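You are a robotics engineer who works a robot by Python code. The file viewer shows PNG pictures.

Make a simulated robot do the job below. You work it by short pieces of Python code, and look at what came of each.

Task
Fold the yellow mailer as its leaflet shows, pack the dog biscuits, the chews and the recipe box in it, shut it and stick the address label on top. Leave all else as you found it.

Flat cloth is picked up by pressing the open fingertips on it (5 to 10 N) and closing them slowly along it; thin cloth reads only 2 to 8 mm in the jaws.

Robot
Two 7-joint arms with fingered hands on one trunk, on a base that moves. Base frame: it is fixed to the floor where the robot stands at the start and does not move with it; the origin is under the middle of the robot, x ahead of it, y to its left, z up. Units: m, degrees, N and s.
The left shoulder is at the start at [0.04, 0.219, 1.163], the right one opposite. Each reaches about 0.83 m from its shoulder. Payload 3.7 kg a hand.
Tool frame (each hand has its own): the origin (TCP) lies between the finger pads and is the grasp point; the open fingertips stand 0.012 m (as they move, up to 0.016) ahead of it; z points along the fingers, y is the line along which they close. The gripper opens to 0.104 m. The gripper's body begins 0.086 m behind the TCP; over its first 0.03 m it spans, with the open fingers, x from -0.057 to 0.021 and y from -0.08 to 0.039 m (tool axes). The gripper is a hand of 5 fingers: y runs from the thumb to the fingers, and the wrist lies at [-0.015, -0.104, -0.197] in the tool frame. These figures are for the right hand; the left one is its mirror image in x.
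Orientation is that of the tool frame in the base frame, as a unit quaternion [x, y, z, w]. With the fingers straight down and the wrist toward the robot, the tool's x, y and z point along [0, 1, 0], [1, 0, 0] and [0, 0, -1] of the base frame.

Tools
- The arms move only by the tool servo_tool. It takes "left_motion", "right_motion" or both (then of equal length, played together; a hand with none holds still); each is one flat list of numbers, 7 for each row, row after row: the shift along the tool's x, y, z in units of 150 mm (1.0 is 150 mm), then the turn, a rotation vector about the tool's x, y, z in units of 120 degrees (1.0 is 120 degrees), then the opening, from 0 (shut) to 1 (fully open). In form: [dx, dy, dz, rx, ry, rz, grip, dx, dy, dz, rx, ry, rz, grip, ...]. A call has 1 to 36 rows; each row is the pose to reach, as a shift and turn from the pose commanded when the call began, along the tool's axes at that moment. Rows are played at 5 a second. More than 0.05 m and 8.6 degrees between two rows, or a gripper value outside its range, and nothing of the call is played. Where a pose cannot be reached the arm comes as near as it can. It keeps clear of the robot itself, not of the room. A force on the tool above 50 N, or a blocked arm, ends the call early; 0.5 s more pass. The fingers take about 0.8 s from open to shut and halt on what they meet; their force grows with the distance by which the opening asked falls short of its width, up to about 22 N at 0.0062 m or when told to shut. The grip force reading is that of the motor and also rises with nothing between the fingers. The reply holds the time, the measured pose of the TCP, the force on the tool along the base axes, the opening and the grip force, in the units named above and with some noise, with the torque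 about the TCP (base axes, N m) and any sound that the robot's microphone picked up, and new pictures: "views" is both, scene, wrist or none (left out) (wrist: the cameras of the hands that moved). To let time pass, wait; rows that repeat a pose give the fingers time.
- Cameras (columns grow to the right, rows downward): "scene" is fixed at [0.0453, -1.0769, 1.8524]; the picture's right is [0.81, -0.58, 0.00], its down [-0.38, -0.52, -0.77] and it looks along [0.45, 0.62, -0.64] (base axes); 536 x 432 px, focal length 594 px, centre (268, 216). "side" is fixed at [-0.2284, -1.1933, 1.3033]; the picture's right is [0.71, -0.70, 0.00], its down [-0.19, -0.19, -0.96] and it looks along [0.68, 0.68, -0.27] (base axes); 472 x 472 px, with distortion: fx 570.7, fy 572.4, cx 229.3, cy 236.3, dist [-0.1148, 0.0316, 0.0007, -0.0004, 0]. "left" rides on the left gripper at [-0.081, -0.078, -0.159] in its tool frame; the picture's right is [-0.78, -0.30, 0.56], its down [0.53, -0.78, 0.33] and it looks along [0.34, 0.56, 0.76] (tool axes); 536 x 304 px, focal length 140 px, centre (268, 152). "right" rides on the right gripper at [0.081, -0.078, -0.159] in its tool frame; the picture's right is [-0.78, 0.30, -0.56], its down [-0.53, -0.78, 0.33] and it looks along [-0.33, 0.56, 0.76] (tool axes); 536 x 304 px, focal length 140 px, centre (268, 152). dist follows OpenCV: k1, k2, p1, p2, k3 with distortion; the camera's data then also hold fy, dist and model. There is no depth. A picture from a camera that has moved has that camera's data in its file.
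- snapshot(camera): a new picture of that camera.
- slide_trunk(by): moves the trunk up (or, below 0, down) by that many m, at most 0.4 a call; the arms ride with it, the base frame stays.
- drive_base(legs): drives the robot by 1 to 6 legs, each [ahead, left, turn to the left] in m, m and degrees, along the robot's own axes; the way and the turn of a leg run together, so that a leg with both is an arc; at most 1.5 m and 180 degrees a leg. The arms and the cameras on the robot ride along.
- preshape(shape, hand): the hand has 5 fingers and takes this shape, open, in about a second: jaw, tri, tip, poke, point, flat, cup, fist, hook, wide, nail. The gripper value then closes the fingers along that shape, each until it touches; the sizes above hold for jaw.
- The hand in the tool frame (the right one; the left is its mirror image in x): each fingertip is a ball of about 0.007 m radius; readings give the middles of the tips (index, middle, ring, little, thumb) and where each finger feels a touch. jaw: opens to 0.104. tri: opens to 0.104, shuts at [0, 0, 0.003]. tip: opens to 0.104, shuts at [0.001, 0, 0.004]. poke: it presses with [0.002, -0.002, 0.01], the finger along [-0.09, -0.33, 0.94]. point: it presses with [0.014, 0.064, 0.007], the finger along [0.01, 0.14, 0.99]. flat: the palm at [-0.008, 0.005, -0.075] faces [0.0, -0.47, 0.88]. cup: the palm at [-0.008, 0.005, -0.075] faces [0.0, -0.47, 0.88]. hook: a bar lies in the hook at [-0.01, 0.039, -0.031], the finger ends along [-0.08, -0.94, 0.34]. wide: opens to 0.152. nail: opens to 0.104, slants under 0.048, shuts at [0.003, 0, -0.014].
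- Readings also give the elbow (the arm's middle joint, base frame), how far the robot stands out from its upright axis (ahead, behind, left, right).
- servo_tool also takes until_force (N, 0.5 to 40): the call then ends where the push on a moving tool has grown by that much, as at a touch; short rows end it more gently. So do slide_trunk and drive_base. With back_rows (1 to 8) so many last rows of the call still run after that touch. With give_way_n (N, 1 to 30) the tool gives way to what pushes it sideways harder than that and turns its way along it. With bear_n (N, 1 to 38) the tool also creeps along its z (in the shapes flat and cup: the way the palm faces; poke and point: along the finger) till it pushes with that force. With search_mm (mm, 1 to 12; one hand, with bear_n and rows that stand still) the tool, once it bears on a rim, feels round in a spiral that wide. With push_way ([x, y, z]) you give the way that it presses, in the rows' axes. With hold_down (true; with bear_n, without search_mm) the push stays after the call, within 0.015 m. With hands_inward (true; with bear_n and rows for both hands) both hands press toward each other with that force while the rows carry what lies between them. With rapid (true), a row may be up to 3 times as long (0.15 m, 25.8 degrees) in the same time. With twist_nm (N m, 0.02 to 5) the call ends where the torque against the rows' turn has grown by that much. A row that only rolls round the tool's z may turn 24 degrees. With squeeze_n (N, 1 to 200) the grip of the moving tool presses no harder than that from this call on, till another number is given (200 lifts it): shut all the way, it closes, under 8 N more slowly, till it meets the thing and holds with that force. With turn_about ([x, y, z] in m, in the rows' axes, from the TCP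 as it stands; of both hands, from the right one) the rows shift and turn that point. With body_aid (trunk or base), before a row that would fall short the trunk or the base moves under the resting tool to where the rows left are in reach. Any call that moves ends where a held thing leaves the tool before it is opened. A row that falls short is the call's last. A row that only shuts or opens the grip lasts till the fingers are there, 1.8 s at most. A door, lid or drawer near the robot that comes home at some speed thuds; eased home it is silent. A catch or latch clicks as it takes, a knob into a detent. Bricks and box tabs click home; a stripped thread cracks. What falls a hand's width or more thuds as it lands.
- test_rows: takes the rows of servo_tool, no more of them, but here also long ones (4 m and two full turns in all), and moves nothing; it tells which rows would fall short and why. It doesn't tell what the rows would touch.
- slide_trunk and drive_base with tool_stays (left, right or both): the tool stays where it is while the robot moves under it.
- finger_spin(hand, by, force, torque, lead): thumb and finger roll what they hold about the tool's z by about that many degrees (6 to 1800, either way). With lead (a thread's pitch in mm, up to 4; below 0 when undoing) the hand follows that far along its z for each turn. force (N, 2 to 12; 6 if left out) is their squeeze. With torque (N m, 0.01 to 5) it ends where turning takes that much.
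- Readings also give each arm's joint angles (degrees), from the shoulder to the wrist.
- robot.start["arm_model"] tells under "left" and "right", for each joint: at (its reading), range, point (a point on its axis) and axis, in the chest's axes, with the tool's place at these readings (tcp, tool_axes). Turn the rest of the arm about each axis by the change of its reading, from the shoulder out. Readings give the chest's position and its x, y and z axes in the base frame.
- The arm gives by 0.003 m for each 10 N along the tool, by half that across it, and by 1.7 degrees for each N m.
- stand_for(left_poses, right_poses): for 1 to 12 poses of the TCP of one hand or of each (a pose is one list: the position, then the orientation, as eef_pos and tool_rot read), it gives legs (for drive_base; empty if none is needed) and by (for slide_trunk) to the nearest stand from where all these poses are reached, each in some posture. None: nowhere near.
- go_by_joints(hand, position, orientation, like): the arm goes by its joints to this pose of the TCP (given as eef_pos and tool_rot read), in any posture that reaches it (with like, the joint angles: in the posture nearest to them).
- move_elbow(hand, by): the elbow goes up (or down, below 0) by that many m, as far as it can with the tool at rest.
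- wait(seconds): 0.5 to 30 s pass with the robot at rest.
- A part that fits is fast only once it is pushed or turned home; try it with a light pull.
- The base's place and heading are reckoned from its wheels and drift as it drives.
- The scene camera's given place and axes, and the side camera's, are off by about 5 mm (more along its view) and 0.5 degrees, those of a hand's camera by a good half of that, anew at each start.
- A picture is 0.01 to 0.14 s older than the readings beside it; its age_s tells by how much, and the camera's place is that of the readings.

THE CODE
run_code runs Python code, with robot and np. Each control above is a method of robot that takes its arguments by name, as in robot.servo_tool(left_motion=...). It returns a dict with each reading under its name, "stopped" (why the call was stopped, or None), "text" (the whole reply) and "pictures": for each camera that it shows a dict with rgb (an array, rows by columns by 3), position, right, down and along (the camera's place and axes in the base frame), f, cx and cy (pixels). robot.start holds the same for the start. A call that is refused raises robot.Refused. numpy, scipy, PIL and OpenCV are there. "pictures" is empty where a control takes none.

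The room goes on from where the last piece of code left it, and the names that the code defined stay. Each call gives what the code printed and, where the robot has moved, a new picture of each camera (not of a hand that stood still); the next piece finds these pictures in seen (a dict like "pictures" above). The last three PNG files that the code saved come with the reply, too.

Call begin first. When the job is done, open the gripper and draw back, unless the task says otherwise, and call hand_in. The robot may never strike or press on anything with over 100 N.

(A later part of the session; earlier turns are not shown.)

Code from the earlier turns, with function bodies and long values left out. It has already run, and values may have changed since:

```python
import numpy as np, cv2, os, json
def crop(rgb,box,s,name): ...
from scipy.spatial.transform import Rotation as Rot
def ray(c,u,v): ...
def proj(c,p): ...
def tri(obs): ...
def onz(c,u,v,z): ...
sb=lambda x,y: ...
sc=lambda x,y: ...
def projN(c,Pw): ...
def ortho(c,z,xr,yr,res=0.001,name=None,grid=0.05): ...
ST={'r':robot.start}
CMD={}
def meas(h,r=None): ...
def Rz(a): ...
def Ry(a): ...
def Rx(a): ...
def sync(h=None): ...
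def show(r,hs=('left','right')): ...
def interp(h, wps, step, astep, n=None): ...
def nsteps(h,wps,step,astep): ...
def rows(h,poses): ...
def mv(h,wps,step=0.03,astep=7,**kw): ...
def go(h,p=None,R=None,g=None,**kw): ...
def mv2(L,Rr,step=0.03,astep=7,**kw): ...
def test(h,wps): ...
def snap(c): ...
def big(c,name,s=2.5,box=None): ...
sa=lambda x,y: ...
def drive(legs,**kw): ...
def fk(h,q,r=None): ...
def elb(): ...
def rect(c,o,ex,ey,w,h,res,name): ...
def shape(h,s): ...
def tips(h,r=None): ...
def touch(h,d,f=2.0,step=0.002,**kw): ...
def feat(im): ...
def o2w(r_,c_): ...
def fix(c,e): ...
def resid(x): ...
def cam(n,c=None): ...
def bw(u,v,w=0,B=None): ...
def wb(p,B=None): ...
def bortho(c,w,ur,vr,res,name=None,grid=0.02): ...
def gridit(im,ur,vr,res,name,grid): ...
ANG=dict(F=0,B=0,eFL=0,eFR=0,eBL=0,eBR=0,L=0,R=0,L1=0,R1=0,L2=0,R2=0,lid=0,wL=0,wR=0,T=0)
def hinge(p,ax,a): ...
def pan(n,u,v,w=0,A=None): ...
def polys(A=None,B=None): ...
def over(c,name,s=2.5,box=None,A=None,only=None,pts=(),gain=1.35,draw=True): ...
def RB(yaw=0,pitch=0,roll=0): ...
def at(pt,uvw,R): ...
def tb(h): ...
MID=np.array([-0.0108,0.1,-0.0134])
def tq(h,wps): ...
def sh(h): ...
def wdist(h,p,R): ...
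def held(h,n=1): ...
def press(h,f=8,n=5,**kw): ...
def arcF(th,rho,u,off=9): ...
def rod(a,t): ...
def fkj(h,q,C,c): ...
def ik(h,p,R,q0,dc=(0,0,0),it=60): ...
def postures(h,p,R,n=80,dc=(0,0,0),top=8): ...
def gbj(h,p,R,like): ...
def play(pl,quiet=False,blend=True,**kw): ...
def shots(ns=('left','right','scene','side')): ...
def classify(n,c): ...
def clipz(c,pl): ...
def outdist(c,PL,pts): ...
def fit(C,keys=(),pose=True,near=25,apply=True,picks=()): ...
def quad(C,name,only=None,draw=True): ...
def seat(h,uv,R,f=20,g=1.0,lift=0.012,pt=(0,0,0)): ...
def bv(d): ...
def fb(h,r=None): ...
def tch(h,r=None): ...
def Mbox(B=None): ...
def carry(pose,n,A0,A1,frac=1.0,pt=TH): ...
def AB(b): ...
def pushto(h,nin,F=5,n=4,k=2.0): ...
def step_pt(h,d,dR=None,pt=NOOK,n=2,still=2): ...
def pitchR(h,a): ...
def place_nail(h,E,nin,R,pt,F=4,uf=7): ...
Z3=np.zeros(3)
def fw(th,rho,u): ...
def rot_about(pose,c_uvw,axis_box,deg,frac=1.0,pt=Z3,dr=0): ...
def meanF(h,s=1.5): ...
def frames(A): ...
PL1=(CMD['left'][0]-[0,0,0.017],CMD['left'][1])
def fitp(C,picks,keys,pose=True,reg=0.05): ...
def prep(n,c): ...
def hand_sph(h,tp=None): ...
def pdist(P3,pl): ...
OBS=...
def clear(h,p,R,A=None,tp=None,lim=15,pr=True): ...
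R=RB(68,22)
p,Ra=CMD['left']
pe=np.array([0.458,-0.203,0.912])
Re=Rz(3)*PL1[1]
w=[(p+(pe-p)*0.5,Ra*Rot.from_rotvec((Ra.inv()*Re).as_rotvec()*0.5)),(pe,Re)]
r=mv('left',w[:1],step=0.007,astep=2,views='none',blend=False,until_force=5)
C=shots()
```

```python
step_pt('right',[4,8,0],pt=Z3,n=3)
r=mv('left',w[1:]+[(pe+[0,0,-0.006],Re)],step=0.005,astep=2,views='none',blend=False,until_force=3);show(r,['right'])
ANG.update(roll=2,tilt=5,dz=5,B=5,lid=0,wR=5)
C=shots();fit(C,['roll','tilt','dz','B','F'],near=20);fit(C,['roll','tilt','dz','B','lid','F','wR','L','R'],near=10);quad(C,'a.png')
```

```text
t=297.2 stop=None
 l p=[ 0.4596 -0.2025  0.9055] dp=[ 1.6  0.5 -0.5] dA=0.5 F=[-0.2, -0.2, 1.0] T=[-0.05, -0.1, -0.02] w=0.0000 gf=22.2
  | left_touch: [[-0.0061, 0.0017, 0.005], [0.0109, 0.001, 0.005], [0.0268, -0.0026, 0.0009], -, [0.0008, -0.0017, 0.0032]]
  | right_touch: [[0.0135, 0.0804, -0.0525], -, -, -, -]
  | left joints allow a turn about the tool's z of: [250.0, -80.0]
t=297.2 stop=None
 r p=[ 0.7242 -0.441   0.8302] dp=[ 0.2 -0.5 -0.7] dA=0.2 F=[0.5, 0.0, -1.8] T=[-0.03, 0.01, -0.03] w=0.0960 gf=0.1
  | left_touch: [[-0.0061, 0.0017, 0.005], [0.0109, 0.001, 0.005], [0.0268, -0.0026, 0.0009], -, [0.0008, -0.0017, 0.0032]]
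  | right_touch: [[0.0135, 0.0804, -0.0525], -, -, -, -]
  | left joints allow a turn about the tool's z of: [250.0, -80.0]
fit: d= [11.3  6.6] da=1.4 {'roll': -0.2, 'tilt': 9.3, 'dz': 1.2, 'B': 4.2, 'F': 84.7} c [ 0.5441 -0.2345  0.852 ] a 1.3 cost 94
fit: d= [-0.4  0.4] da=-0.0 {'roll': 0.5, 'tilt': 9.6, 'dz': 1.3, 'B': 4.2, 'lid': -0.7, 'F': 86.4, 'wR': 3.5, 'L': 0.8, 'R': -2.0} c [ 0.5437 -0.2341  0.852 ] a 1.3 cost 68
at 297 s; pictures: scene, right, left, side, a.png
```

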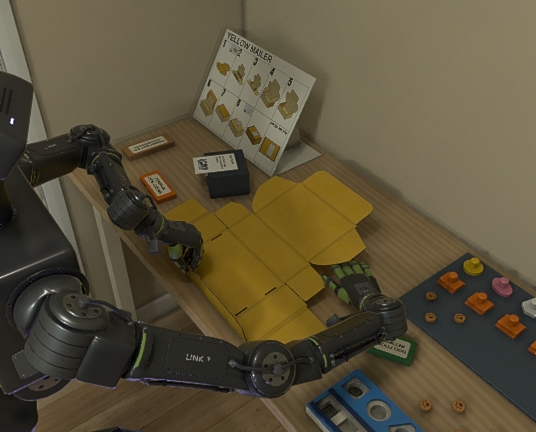

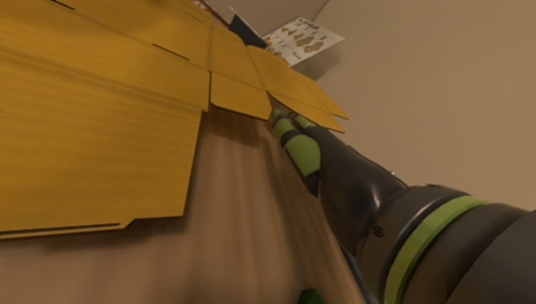

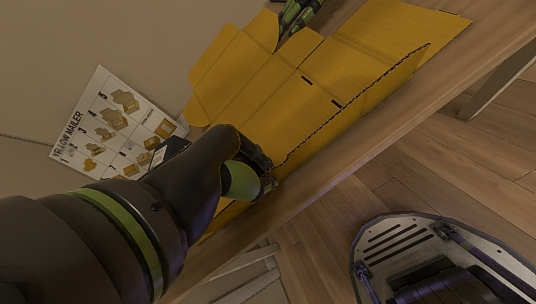

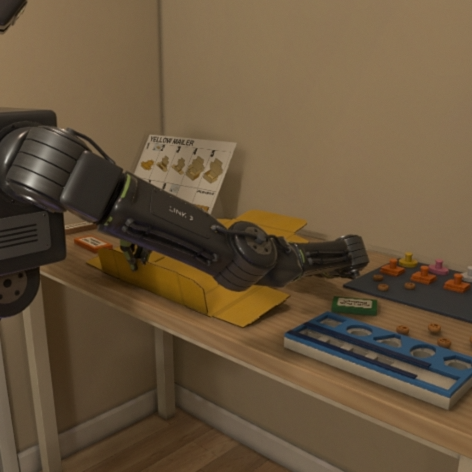

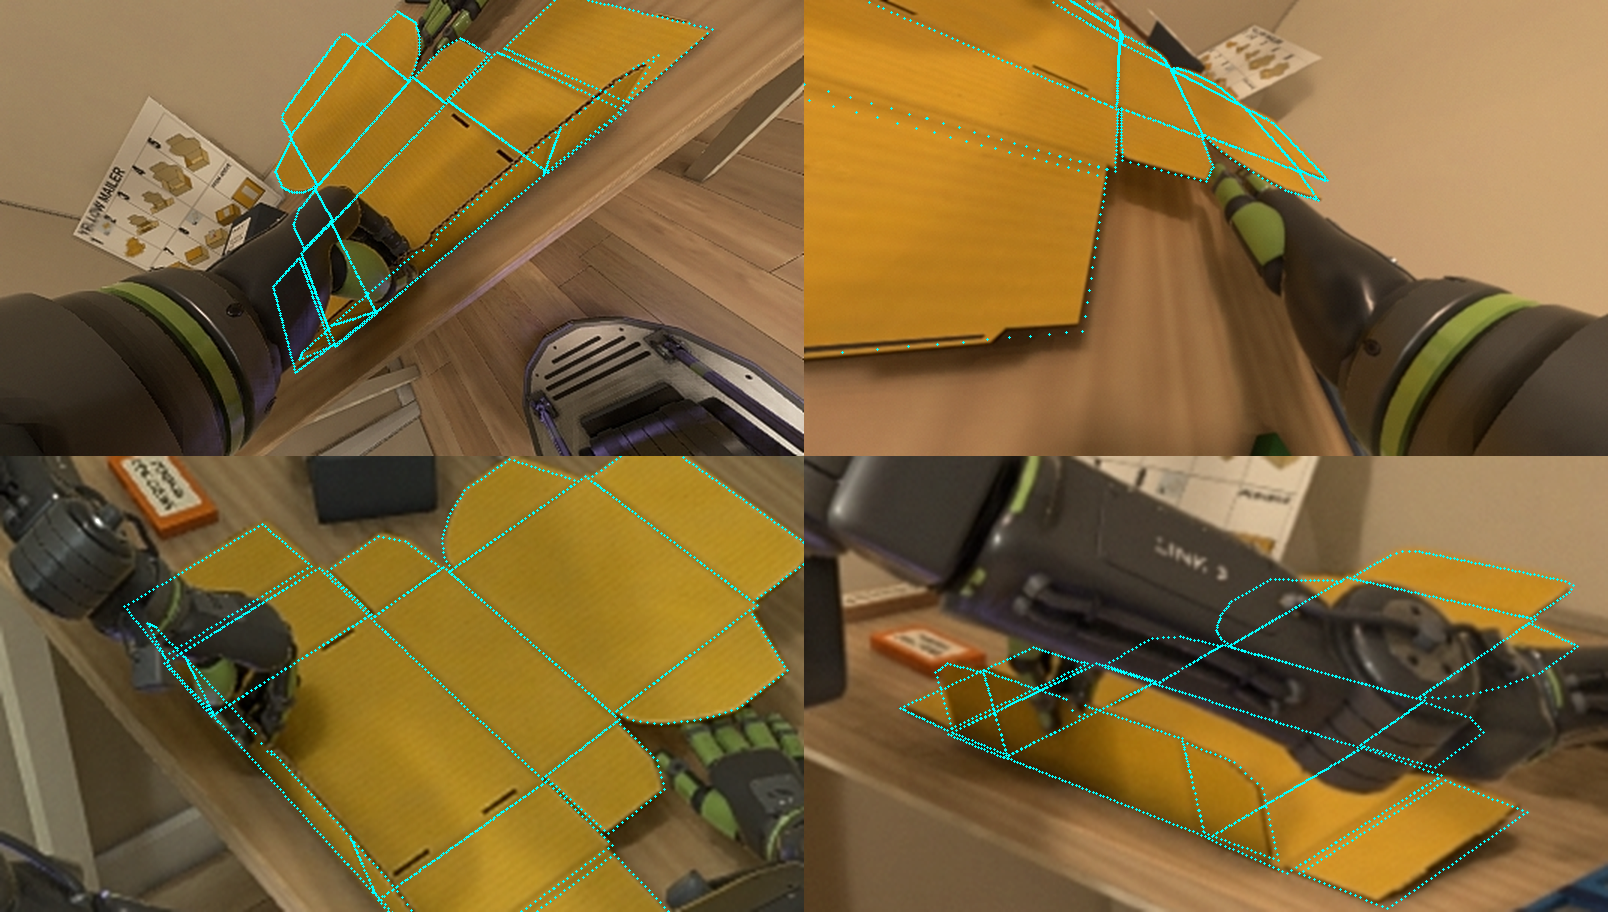

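```python
sync('left');mv('left',[(None,None,0.12),(None,None,0.3),(None,None,0.45)],views='none',quiet=True,squeeze_n=200)
Rl=RB(-72,1)
w=[(CMD['left'][0]+[0,0,0.05],None),(at(Z3,(-25,-30,125),RB(-40)),RB(-40),0.7),(at(Z3,(-20,0,115),Rl),Rl,1.0),(at(Z3,(-20,0,45),Rl),Rl,1.0)]
print(tq('left',w));mv('left',w,step=0.02,views='none',quiet=True)
C=shots();fit(C,['tilt','B','F','wR'],near=12)
r=mv('left',[(at(Z3,(-20,0,15),Rl),Rl)],step=0.004,views='none',until_force=12,quiet=True)
press('left',22,n=6,views='none');show(ST['r'],['right']);print(tb('left'),tb('right'))
ANG.update(tilt=0,roll=0,dz=0,L=0,R=0,B=20,lid=3,wR=8)
C=shots();fit(C,['B','lid','F','wR'],near=15);quad(C,'a.png')
```

```text
every row is in reach
fit: d= [-0.9 -3.7] da=0.3 {'tilt': 12.4, 'B': -4.4, 'F': 84.5, 'wR': 11.2} c [ 0.5428 -0.2378  0.852 ] a 1.6 cost 322
t=307.4 stop=None
 l p=[ 0.5432 -0.221   0.8621] dp=[0. 0. 0.] dA=0.0 F=[-1.5, 4.8, 21.6] T=[-0.33, -0.25, 0.09] w=0.0961 gf=0.0
  | left_touch: [-, [0.0074, 0.0616, 0.0104], -, -, [-0.0009, -0.0641, 0.0063]]
  | right_touch: [[0.0153, 0.0976, -0.0289], -, -, -, -]
  | left joints allow a turn about the tool's z of: [160.0, -170.0]
t=307.4 stop=None
 r p=[ 0.7249 -0.4411  0.8305] dp=[ 0.9 -0.6 -0.4] dA=0.5 F=[1.0, -1.1, -2.4] T=[-0.07, 0.08, -0.12] w=0.0000 gf=0.0
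  | left_touch: [-, [0.0074, 0.0616, 0.0104], -, -, [-0.0009, -0.0641, 0.0063]]
  | right_touch: [[0.0153, 0.0976, -0.0289], -, -, -, -]
  | left joints allow a turn about the tool's z of: [160.0, -170.0]
[[ 39.3  12.3   9.4]
 [ 35.7  29.6   8.8]
 [ 31.3  44.6  13.6]
 [ 23.4  59.4  31.9]
 [-75.9 -17.7   6.2]] [[130.2 197.5  34.1]
 [129.3 221.7  31. ]
 [145.3 238.1  36.5]
 [177.4 249.1  39.7]
 [159.1 153.   42.8]]
fit: d= [0.9 4.9] da=-0.5 {'B': 14.4, 'lid': 2.4, 'F': 79.2, 'wR': 17.3} c [ 0.5438 -0.2329  0.852 ] a 1.1 cost 134
at 308 s; pictures: scene, left, side, a.png
```

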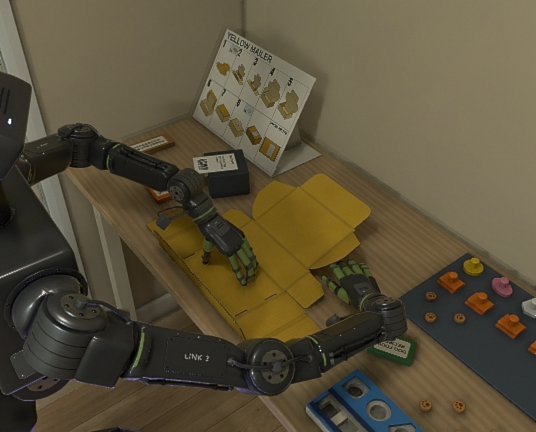

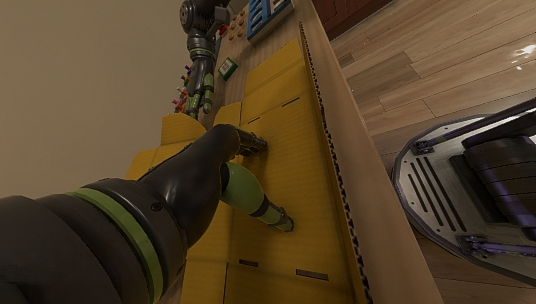

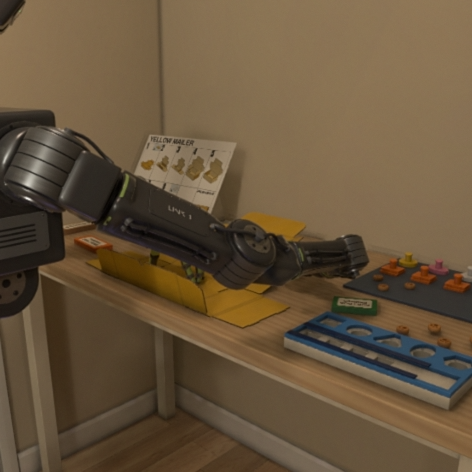

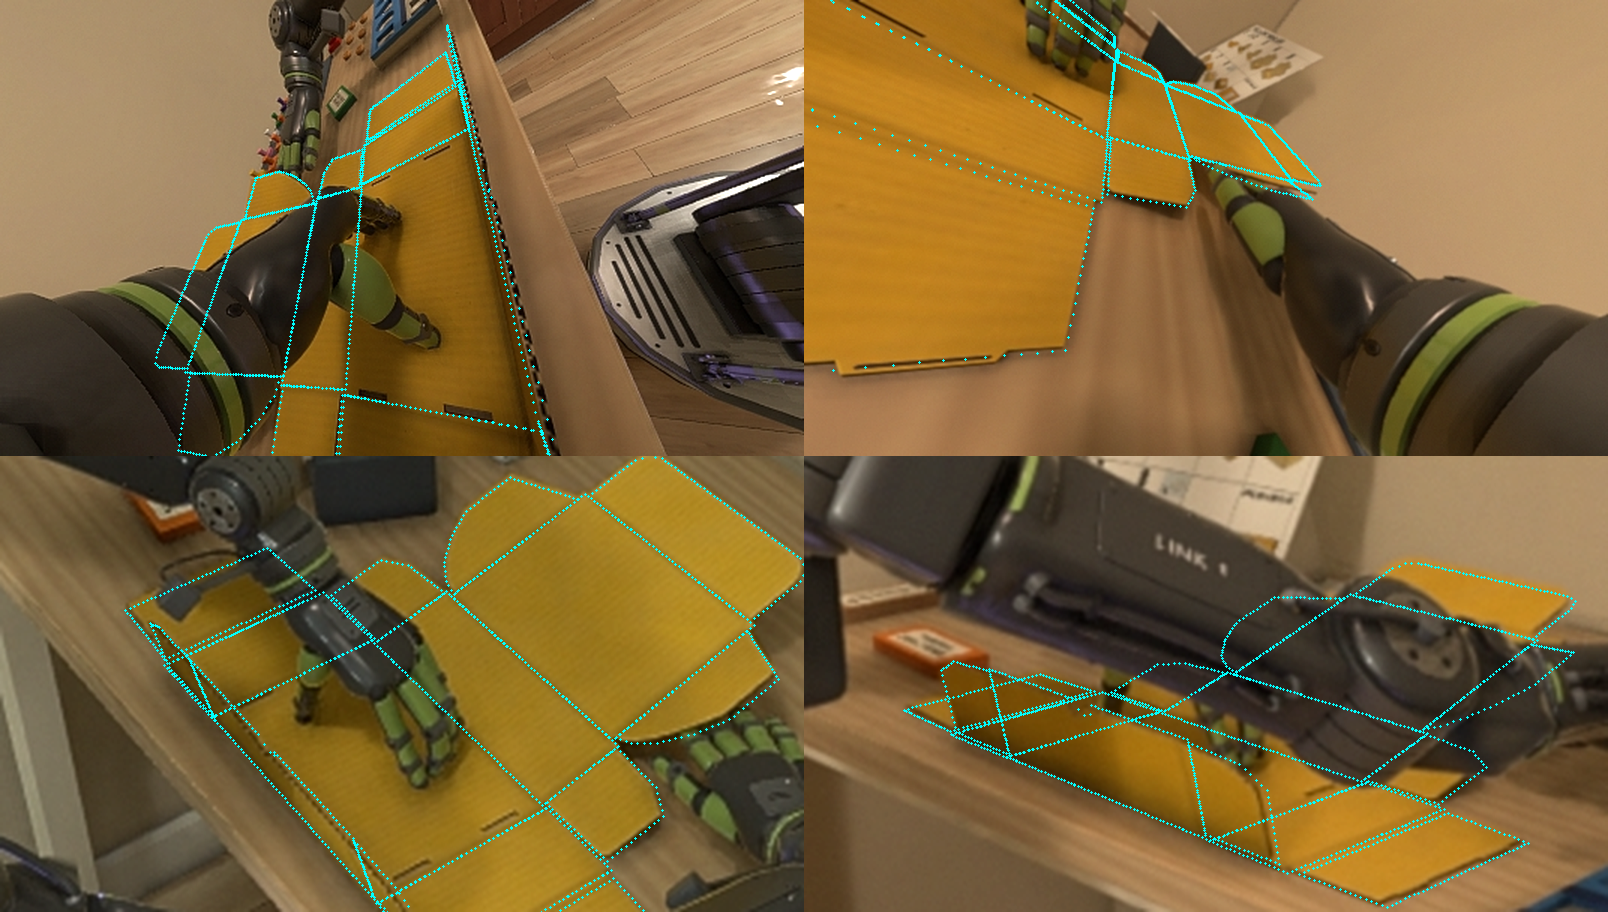

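```python
IDX=np.array(ST['r']['right_fingertips'][0]);print(IDX)
def arcB(th,rho,u,off=9):
    t=np.radians(th);return (u,77+rho*np.cos(t)+off*np.sin(t),rho*np.sin(t)-off*np.cos(t))
sched=[(25,126,126,68,23),(35,128,120,70,25),(47,130,112,74,27),(60,130,105,82,27),(72,128,100,86,25),(87,125,98,88,22)]
W=[(at(IDX,arcB(t,rho,u),RB(yw,pt)),RB(yw,pt)) for t,rho,u,yw,pt in sched]
print(tq('right',W),[round(wdist('right',*x),3) for x in W])
for s_,x in zip(sched,W): clear('right',*x,A=dict(ANG,B=s_[0],lid=3,wR=20),lim=8)
r=mv('right',W[:3],step=0.006,views='none',until_force=8);print(fb('right'),tb('right')[[0,4]]);show(r,['left']);elb()
ANG.update(B=44,lid=5,wR=25)
C=shots();fit(C,['B','lid','F','wR'],near=20);quad(C,'a.png')
```

```text
[ 0.0109  0.095  -0.0222]
every row is in reach [np.float64(0.595), np.float64(0.59), np.float64(0.587), np.float64(0.593), np.float64(0.58), np.float64(0.552)]
{'wR': ('f0', -7)}
{'wR': ('f0', -7)}
{'lid': ('t0', 6), 'wR': ('f0', -4)}
{'lid': ('f0', 4), 'wR': ('th', -1)}
{'lid': ('f0', 2), 'wR': ('th', -5)}
{'lid': ('f0', 3), 'wR': ('th', -3)}
t=310.6 stop=None
 r p=[ 0.7105 -0.4166  0.8765] dp=[ 0.9 -0.3 -1.5] dA=0.3 F=[1.5, -2.6, -2.6] T=[0.01, 0.09, -0.06] w=0.0000 gf=0.0
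  | left_touch: [-, [0.0084, 0.0623, 0.0111], -, -, [-0.0035, -0.0659, 0.0074]]
  | right_touch: [[0.0193, 0.0901, -0.0431], -, -, -, [0.0371, 0.0587, -0.0449]]
  | right joints allow a turn about the tool's z of: [50.0, -10.0]
[ 2.6  1.4 -2.6] [[111.2 172.2  93.3]
 [147.6 129.2  92.7]]
t=310.6 stop=None
 l p=[ 0.5438 -0.2172  0.8625] dp=[0.6 3.8 0.4] dA=0.5 F=[-3.0, 6.7, 20.4] T=[-0.07, -0.1, 0.03] w=0.0945 gf=0.0
  | left_touch: [-, [0.0084, 0.0623, 0.0111], -, -, [-0.0035, -0.0659, 0.0074]]
  | right_touch: [[0.0193, 0.0901, -0.0431], -, -, -, [0.0371, 0.0587, -0.0449]]
  | right joints allow a turn about the tool's z of: [50.0, -10.0]
 elbows [0.3687, 0.1404, 1.0844] [0.3847, -0.6009, 1.0404] 
 qL [66.3, 38.3, -83.0, 102.3, 75.5, -47.9, -9.5] qR [56.6, 25.2, -40.0, 41.1, 109.2, -71.9, -84.4] trunk [-0.422, 0.05]
fit: d= [-0.6  0.5] da=0.4 {'B': 40.5, 'lid': 13.1, 'F': 79.8, 'wR': 28.2} c [ 0.5431 -0.2324  0.852 ] a 1.6 cost 252
at 311 s; pictures: scene, right, left, side, a.png
```

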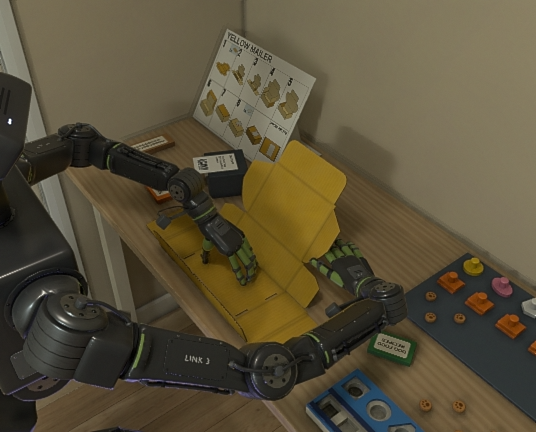

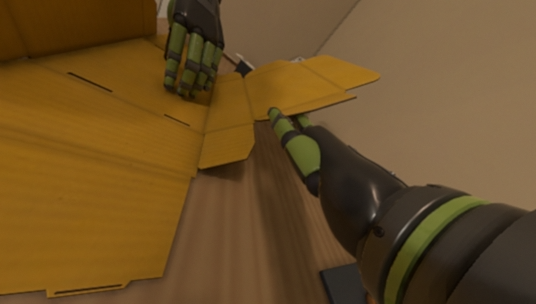

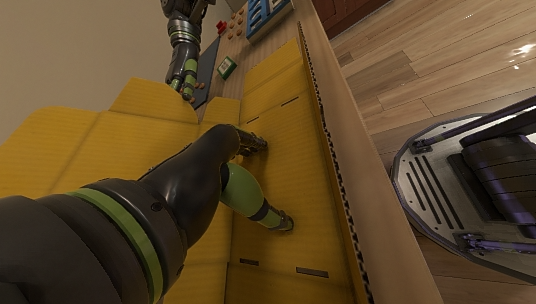

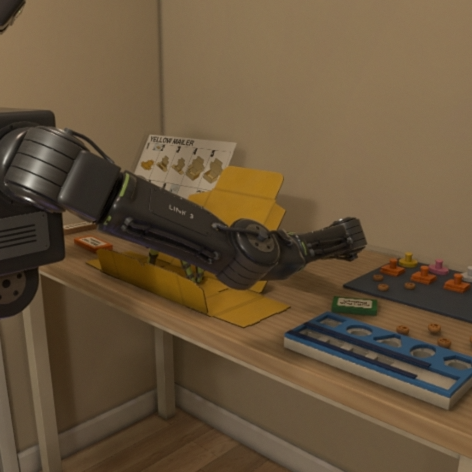

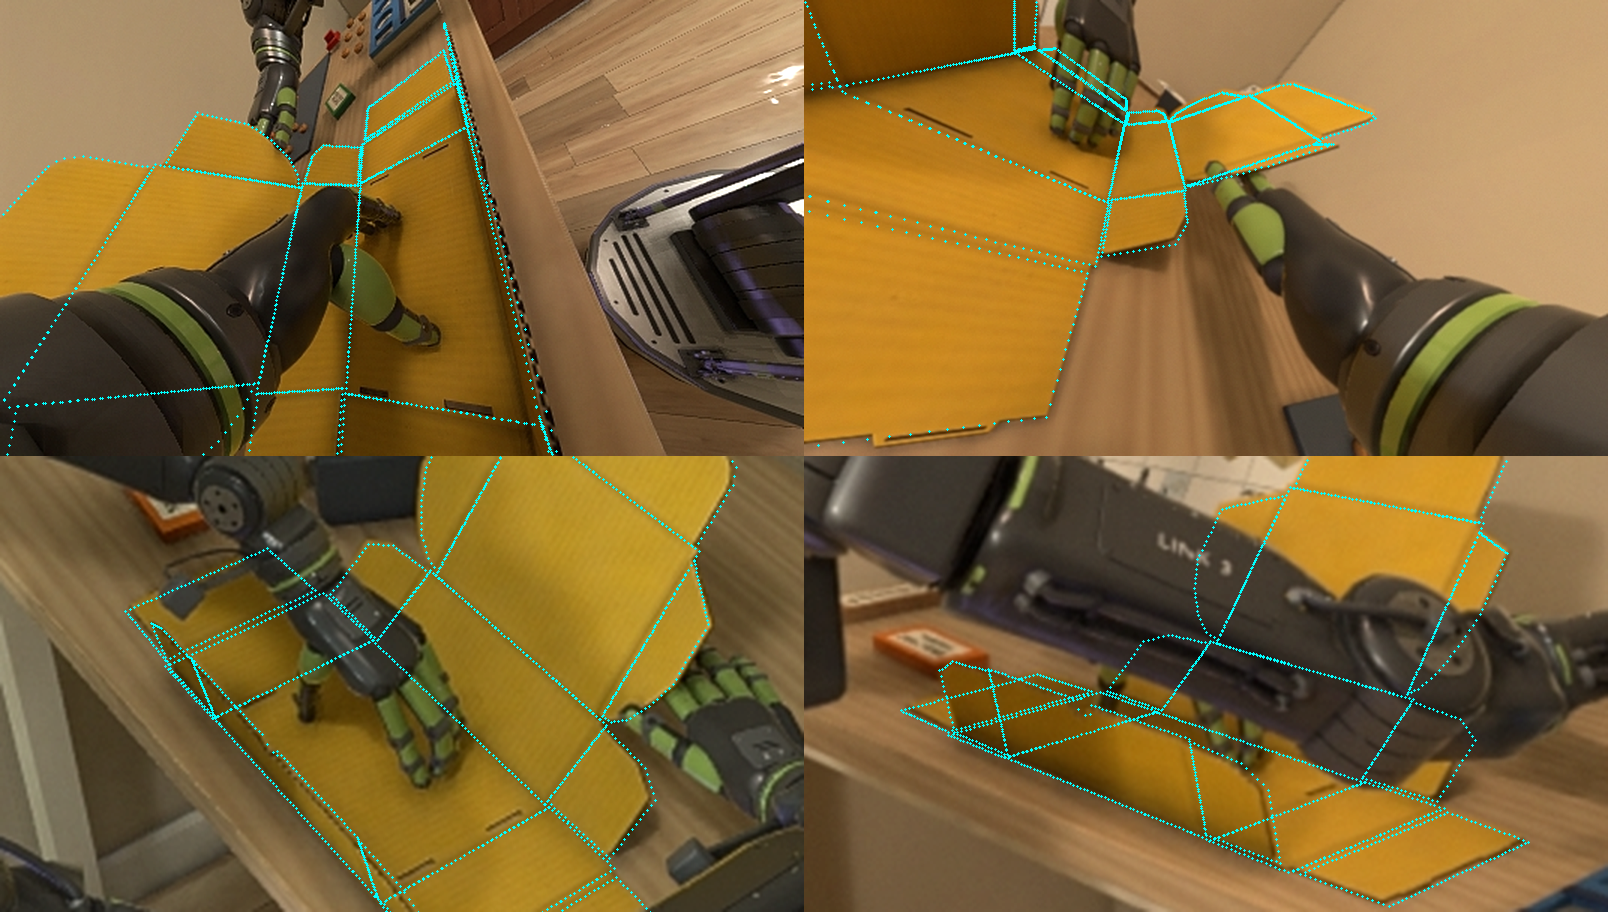

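```python
sched=[(55,126,115,82,28),(65,122,115,88,28),(77,120,113,92,26),(90,118,110,94,24)]
W=[(at(IDX,arcB(t,rho,u),RB(yw,pt)),RB(yw,pt)) for t,rho,u,yw,pt in sched]
print(tq('right',W),[round(wdist('right',*x),3) for x in W])
clear('left',*meas('left'),A=dict(ANG,B=84,lid=13,wR=20),lim=30)
if 'every' in tq('right',W):
    r=mv('right',W,step=0.006,astep=3,views='none',until_force=8);print(fb('right'),tb('right')[[0,4]]);show(r,['left']);elb()
    ANG.update(B=84,lid=12,wR=20)
    C=shots();fit(C,['B','lid','F','wR'],near=20);quad(C,'a.png')
```

```text
every row is in reach [np.float64(0.607), np.float64(0.611), np.float64(0.6), np.float64(0.578)]
{'floor': ('t4', 1), 'B': ('f3', 12), 'lid': ('f3', 13), 'table': ('t4', 3)}
t=316.9 stop=None
 r p=[ 0.6508 -0.418   0.9108] dp=[ 0.3 -1.6 -0.3] dA=0.8 F=[1.7, -4.4, 0.7] T=[0.43, 0.11, -0.08] w=0.0960 gf=0.0
  | left_touch: [-, [0.0084, 0.0615, 0.0106], -, -, [-0.0031, -0.0658, 0.0067]]
  | right_touch: [[0.0168, 0.1013, -0.0246], -, -, -, [0.0327, 0.0516, -0.0514]]
  | right joints allow a turn about the tool's z of: [240.0, -20.0]
[4.4 1.6 0.7] [[112.9  85.  121.8]
 [159.9  60.5 125.4]]
t=316.9 stop=None
 l p=[ 0.5444 -0.2189  0.8628] dp=[1.2 2.1 0.7] dA=0.4 F=[-1.5, 5.0, 22.2] T=[-0.12, -0.12, 0.06] w=0.0947 gf=0.0
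  | left_touch: [-, [0.0084, 0.0615, 0.0106], -, -, [-0.0031, -0.0658, 0.0067]]
  | right_touch: [[0.0168, 0.1013, -0.0246], -, -, -, [0.0327, 0.0516, -0.0514]]
  | right joints allow a turn about the tool's z of: [240.0, -20.0]
 elbows [0.3702, 0.1413, 1.0816] [0.3881, -0.6099, 1.0506] 
 qL [66.2, 38.3, -83.0, 102.3, 75.4, -47.6, -9.6] qR [59.0, 26.8, -40.5, 45.8, 109.0, -90.6, -87.6] trunk [-0.422, 0.05]
fit: d= [3.6 0.3] da=-0.6 {'B': 88.5, 'lid': 5.4, 'F': 78.5, 'wR': 14.7} c [ 0.5467 -0.2321  0.852 ] a 1.0 cost 331
at 317 s; pictures: scene, right, side, a.png
```

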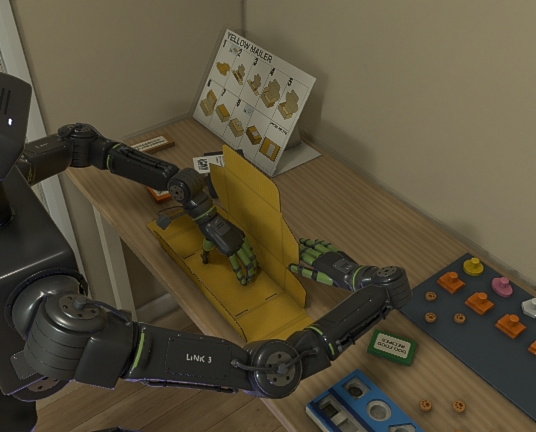

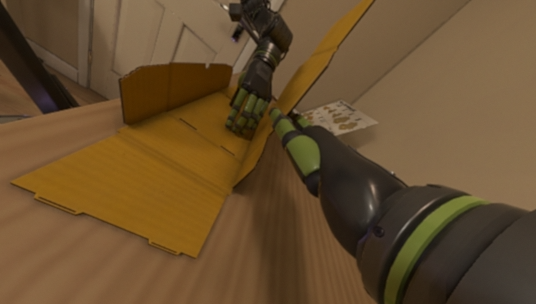

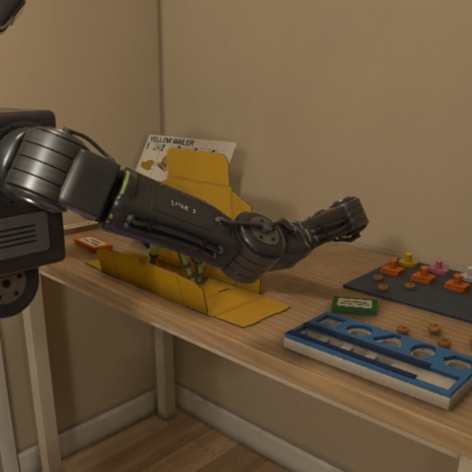

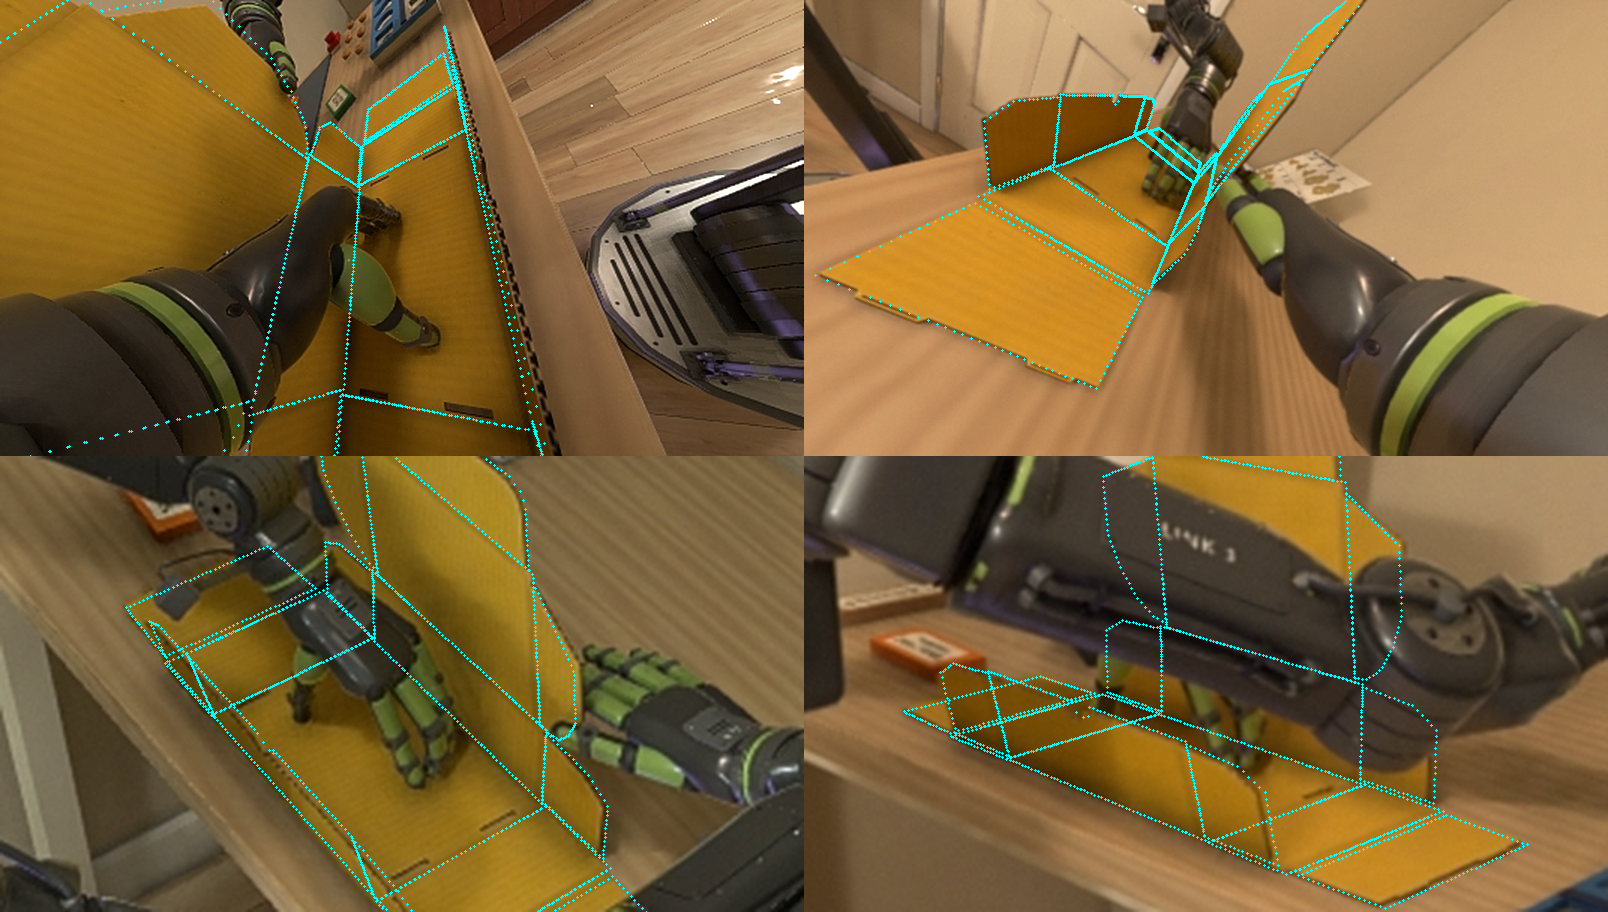

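```python
sched=[(80,122,120,92,26),(68,124,124,86,28),(57,126,126,80,28)]
W=[(at(IDX,arcB(t,rho,u),RB(yw,pt)),RB(yw,pt)) for t,rho,u,yw,pt in sched]
print(tq('right',W))
r=mv('right',W,step=0.008,astep=3,views='none');print(fb('right'))
ANG.update(B=62,lid=3,wR=12)
C=shots();fit(C,['B','lid','F','wR'],near=20);quad(C,'a.png')
A=dict(ANG,B=124,lid=8)
for uv,yw,pt,ro in(((-215,-30),-85,0,0),((-200,-30),-80,0,0),((-190,-25),-70,0,0),((-150,-25),-70,0,-10),((-150,-25),-70,0,10),((-175,-30),-75,0,0)):
    R=RB(yw,pt,ro);print(uv,yw,pt,ro,end=' ');clear('left',at(Z3,(*uv,10),R),R,A=A,lim=15)
```

```text
every row is in reach
t=322.6 stop=None
 r p=[ 0.7026 -0.4294  0.8872] dp=[ 1.3  0.3 -1.4] dA=0.5 F=[0.6, 0.2, -0.1] T=[0.0, 0.01, 0.01] w=0.0003 gf=0.1
  | left_touch: [-, [0.0073, 0.0621, 0.0115], -, -, [-0.0024, -0.0663, 0.0075]]
  | right joints allow a turn about the tool's z of: [200.0, 0.0]
[-0.2  0.6 -0.1]
fit: d= [-2.6  0.9] da=0.5 {'B': 52.8, 'lid': 4.3, 'F': 80.1, 'wR': 16.0} c [ 0.5441 -0.2313  0.852 ] a 1.5 cost 307
(-215, -30) -85 0 0 {'eBL': ('f3', 8), 'L': ('t1', -1), 'L2': ('t4', 2), 'wL': ('f3', 0), 'table': ('t1', 1)}
(-200, -30) -80 0 0 {'eBL': ('f3', 2), 'L': ('t1', -1), 'L2': ('t4', 2), 'wL': ('f3', -4), 'table': ('t1', 1)}
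(-190, -25) -70 0 0 {'floor': ('t0', 10), 'eBL': ('f3', -8), 'L': ('t1', -1), 'L2': ('t4', 2), 'wL': ('f1', -6), 'table': ('t1', 1)}
(-150, -25) -70 0 -10 {'floor': ('t1', -3), 'B': ('f3', -7), 'lid': ('f2', 4), 'eBL': ('f3', -1), 'L': ('t4', 7), 'L1': ('t4', 3), 'L2': ('t4', 2), 'wL': ('palm', -19), 'table': ('t1', -1)}
(-150, -25) -70 0 10 {'floor': ('t0', -1), 'B': ('f3', -5), 'lid': ('f3', -7), 'eBL': ('f3', 4), 'L': ('t4', 7), 'L1': ('t4', 3), 'L2': ('t4', 2), 'wL': ('palm', -18), 'table': ('t0', 1)}
(-175, -30) -75 0 0 {'floor': ('t1', -1), 'B': ('f3', 3), 'lid': ('f3', 5), 'eBL': ('f3', -2), 'L': ('t1', -1), 'L2': ('t4', 2), 'wL': ('palm', -10), 'table': ('t1', 1)}
at 323 s; pictures: scene, right, side, a.png
```

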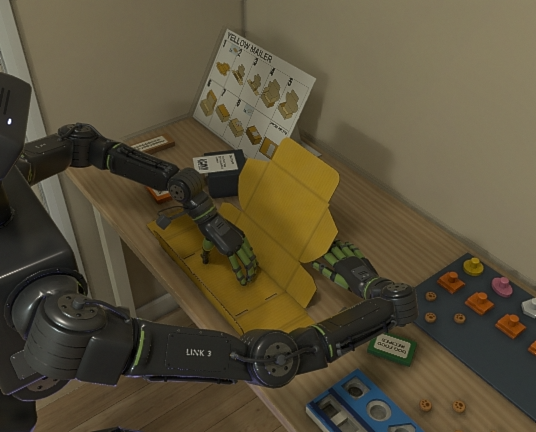

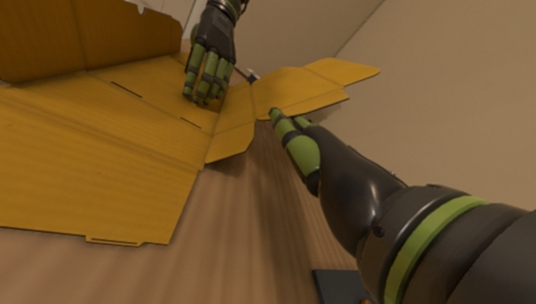

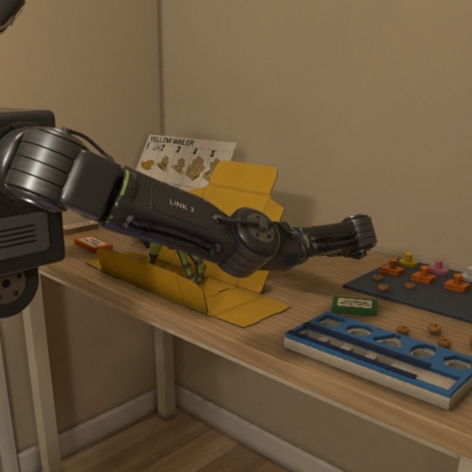

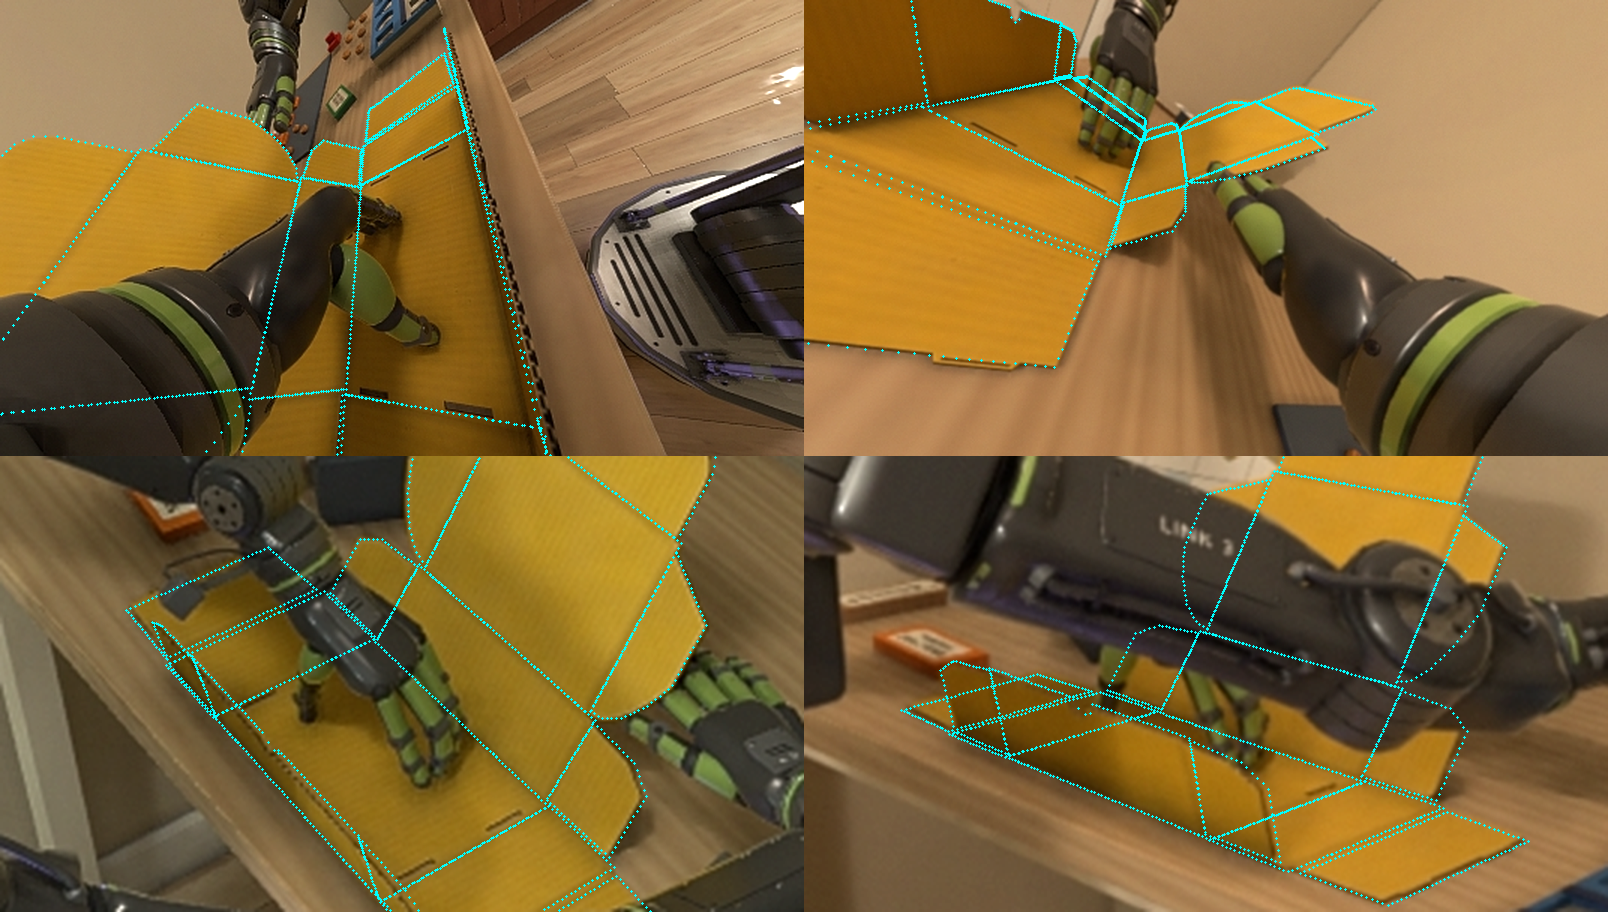

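```python
A=dict(ANG,B=128,lid=6)
LJ=np.array(ST['r']['left_fingertips']);LI=np.array([-0.004,0.0,0.0025])
for uv,yw,pt,ro in(((0,-20),-90,0,35),((0,-30),-90,0,35),((20,-30),-90,0,40),((20,-25),-85,0,40),((20,-20),-90,0,45),((20,-35),-90,0,30)):
    R=RB(yw,pt,ro);p=at(LI,(*uv,7),R);print(uv,yw,pt,ro,end=' ');clear('left',p,R,A=A,lim=15)
    print('   ',np.round(wb(p+R.apply(LJ))*1000)[[0,1,4]].tolist(),tq('left',[(at(Z3,(-20,-10,120),RB(-72)),RB(-72)),(p,R)]))
```

```text
(0, -20) -90 0 35 {'floor': ('t0', -2), 'F': ('th', -1), 'lid': ('fl', -6), 'T': ('wrist', -25), 'wL': ('wrist', 4), 'table': ('t0', 0)}
    [[57.0, -22.0, 5.0], [59.0, -7.0, 14.0], [-60.0, -18.0, 11.0]] every row is in reach
(0, -30) -90 0 35 {'floor': ('t0', -2), 'F': ('th', -11), 'lid': ('fl', 1), 'T': ('wrist', -18), 'wL': ('wrist', 14), 'table': ('t0', 0)}
    [[57.0, -32.0, 5.0], [59.0, -17.0, 14.0], [-60.0, -28.0, 11.0]] every row is in reach
(20, -30) -90 0 40 {'floor': ('t0', -2), 'F': ('th', -17), 'lid': ('f3', 13), 'T': ('wrist', -1), 'table': ('t0', 0)}
    [[77.0, -32.0, 5.0], [79.0, -18.0, 15.0], [-40.0, -28.0, 11.0]] every row is in reach
(20, -25) -85 0 40 {'floor': ('t0', -2), 'F': ('th', -15), 'lid': ('f3', 7), 'T': ('wrist', 2), 'table': ('t0', 0)}
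    [[77.0, -22.0, 5.0], [78.0, -7.0, 15.0], [-40.0, -28.0, 11.0]] every row is in reach
(20, -20) -90 0 45 {'floor': ('t0', -2), 'F': ('th', -14), 'lid': ('f3', 14), 'T': ('wrist', 9), 'table': ('t0', 0)}
    [[77.0, -21.0, 5.0], [79.0, -8.0, 16.0], [-40.0, -18.0, 11.0]] every row is in reach
(20, -35) -90 0 30 {'floor': ('t0', -1), 'F': ('th', -8), 'lid': ('fl', -8), 'T': ('wrist', -31), 'wL': ('wrist', 12), 'table': ('t0', 1)}
    [[77.0, -37.0, 6.0], [79.0, -21.0, 13.0], [-40.0, -32.0, 10.0]] every row is in reach
at 326 s; pictures: scene, side
```

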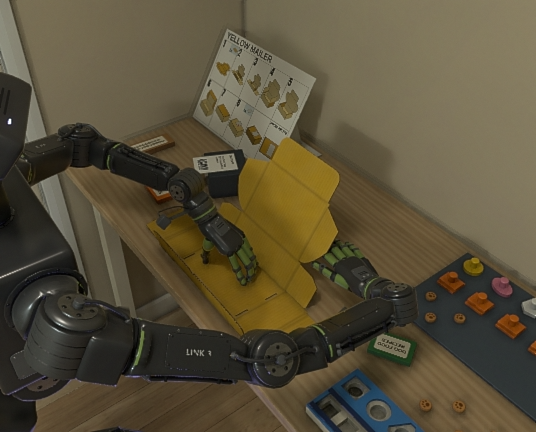

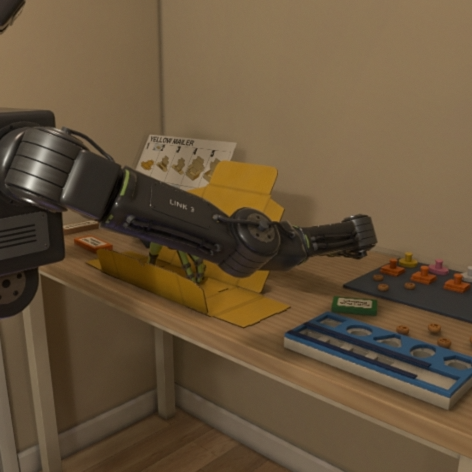

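```python
MIR=np.array([-1,1,1])
TP={'point':np.array([[0.0141,0.0682,-0.002],[-0.0102,-0.0078,-0.0547],[-0.0247,-0.011,-0.0575],[-0.0364,-0.0098,-0.0614],[0.0183,0.0319,-0.0263]]),
'poke':np.array([[0.0016,0.0064,0.0047],[-0.0093,-0.0032,-0.0417],[-0.0255,-0.0074,-0.0513],[-0.0394,-0.0078,-0.0558],[0.0096,0.0007,-0.0385]]),
'flat':np.array([[0.0109,0.0944,-0.0228],[-0.0108,0.1,-0.0134],[-0.0312,0.0891,-0.0152],[-0.0531,0.0649,-0.0255],[0.045,0.055,-0.047]])}
def jaw(g):
    o=np.array([[0.006,0.059,0.003],[-0.011,0.059,0.004],[-0.028,0.06,0],[-0.043,0.057,-0.019],[0,-0.06,0.002]]);s=np.array([[0.006,0.007,0.004],[-0.011,0.007,0.004],[-0.027,0.008,0],[-0.042,0.01,-0.012],[0,-0.008,0.003]]);return s+(o-s)*g
def tpf(h,name): 
    t=jaw(name) if not isinstance(name,str) else TP[name];return t*(MIR if h=='left' else 1)
for nm,uv,yw,pt in(('point',(80,10),0,5),('point',(80,0),0,5),('point',(80,10),-20,10),('poke',(80,-35),0,15),('poke',(80,-30),-20,20),(0.0,(70,-25),0,10),(0.0,(70,-25),0,20),(0.25,(70,-15),-20,10),(0.4,(60,-10),-30,10),('flat',(70,20),0,0),('flat',(70,25),-20,0)):
    tp=tpf('left',nm);R=RB(yw,pt);p=at(tp[0 if nm!='flat' else 1],(*uv,7),R);print(nm,uv,yw,pt,end=' ');clear('left',p,R,A=A,tp=tp,lim=15)
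```

```text
point (80, 10) 0 5 {'floor': ('t0', 0), 'F': ('th', -9), 'table': ('t0', 2)}
point (80, 0) 0 5 {'floor': ('t0', 0), 'F': ('th', -18), 'table': ('t0', 2)}
point (80, 10) -20 10 {'floor': ('t0', 0), 'F': ('th', -14), 'lid': ('f3', 7), 'table': ('t0', 2)}
poke (80, -35) 0 15 {'floor': ('t0', 0), 'F': ('th', -13), 'lid': ('f2', 7), 'eFR': ('th', 13), 'table': ('t0', 2)}
poke (80, -30) -20 20 {'floor': ('t0', 0), 'F': ('th', -14), 'lid': ('f3', -2), 'table': ('t0', 2)}
0.0 (70, -25) 0 10 {'floor': ('t4', -2), 'F': ('th', -6), 'lid': ('f3', -5), 'T': ('wrist', 8), 'table': ('t4', 0)}
0.0 (70, -25) 0 20 {'floor': ('t4', -4), 'F': ('th', -15), 'lid': ('f1', 7), 'table': ('t4', -2)}
0.25 (70, -15) -20 10 {'floor': ('t4', -6), 'F': ('th', -6), 'B': ('f3', -2), 'lid': ('f3', -11), 'T': ('wrist', 0), 'table': ('t4', -4)}
0.4 (60, -10) -30 10 {'floor': ('t4', -5), 'F': ('th', -4), 'B': ('f3', -4), 'lid': ('f2', -10), 'T': ('wrist', -9), 'table': ('t4', -7)}
flat (70, 20) 0 0 {'floor': ('t1', 0), 'F': ('th', -17), 'eFR': ('th', -1), 'table': ('t1', 2)}
flat (70, 25) -20 0 {'floor': ('t1', 0), 'F': ('th', -15), 'B': ('f3', 10), 'lid': ('f3', 2), 'T': ('wrist', 2), 'table': ('t1', 2)}
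at 326 s; pictures: none, as the robot has not moved
```

```python
def unhold(h,dz=0.03):
    sync(h);go(h,CMD[h][0]+[0,0,dz],step=0.01,views='none',quiet=True,blend=False);sync(h)
unhold('left')
w=[(at(Z3,(-20,-10,115),RB(-65)),RB(-65)),(at(Z3,(20,-30,135),RB(-15)),RB(-15))];print(tq('left',w));mv('left',w,step=0.02,views='none',quiet=True)
shape('left','point');PTL=np.array(ST['r']['left_fingertips'][0])
C=shots();fit(C,['B','lid','F','wR'],near=15)
Rl=RB(-5,1)
w=[(at(PTL,(75,20,100),Rl),Rl),(at(PTL,(75,18,14),Rl),Rl)];print(tq('left',w));clear('left',*w[-1],A=dict(ANG,B=128,lid=6),lim=20)
mv('left',w[:1],step=0.02,views='none',quiet=True);mv('left',w[1:],step=0.005,views='none',until_force=4)
press('left',14,n=8,views='none');print(tb('left'));elb()
C=shots();fit(C,['B','lid','F','wR'],near=15);quad(C,'a.png')
```

```text
OFF TARGET left [ -2.2  -1.3 -12.7] 1.387498245471913
every row is in reach
point 0.0 [[-0.0136, 0.0673, -0.0016], [0.0099, -0.0084, -0.0516], [0.025, -0.0102, -0.0602], [0.037, -0.01, -0.0611], [-0.0189, 0.0333, -0.027]]
fit: d= [-1.5 -2. ] da=0.1 {'B': 49.0, 'lid': 8.4, 'F': 81.9, 'wR': 21.4} c [ 0.5426 -0.2333  0.852 ] a 1.6 cost 374
every row is in reach
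{'floor': ('t0', 7), 'F': ('th', 0), 'B': ('f0', 15), 'lid': ('f3', -6), 'T': ('wrist', -16), 'table': ('t0', 9)}
t=338.7 stop=None
 l p=[ 0.4968 -0.2891  0.8629] dp=[ 0.4  1.1 -0.3] dA=0.1 F=[0.6, 0.7, -0.3] T=[0.0, 0.02, -0.01] w=0.0962 gf=0.0
  | left joints allow a turn about the tool's z of: [240.0, -90.0]
t=340.5 stop=None
 l p=[ 0.4995 -0.2914  0.8535] dp=[0. 0. 0.] dA=0.0 F=[-4.6, 1.6, 12.9] T=[-0.21, -0.8, 0.04] w=0.0002 gf=0.1
  | left_touch: [[-0.0152, 0.066, 0.0051], -, -, -, -]
  | left joints allow a turn about the tool's z of: [70.0, -90.0]
[[ 74.9  16.4   4.4]
 [ 47.  -53.3  57.7]
 [ 30.4 -55.7  63.2]
 [ 18.2 -54.9  67.4]
 [ 77.1 -17.5  29.4]]
 elbows [0.4198, 0.0228, 1.0618] [0.3976, -0.5946, 1.0508] 
 qL [67.8, 14.9, -95.6, 113.7, 26.2, -92.9, 96.3] qR [60.5, 24.0, -39.7, 33.5, 110.5, -80.8, -90.6] trunk [-0.422, 0.05]
fit: d= [-0.2  0.8] da=0.3 {'B': 50.1, 'lid': 6.9, 'F': 79.6, 'wR': 21.8} c [ 0.5424 -0.2325  0.852 ] a 1.8 cost 244
at 341 s; pictures: scene, left, side, a.png
```

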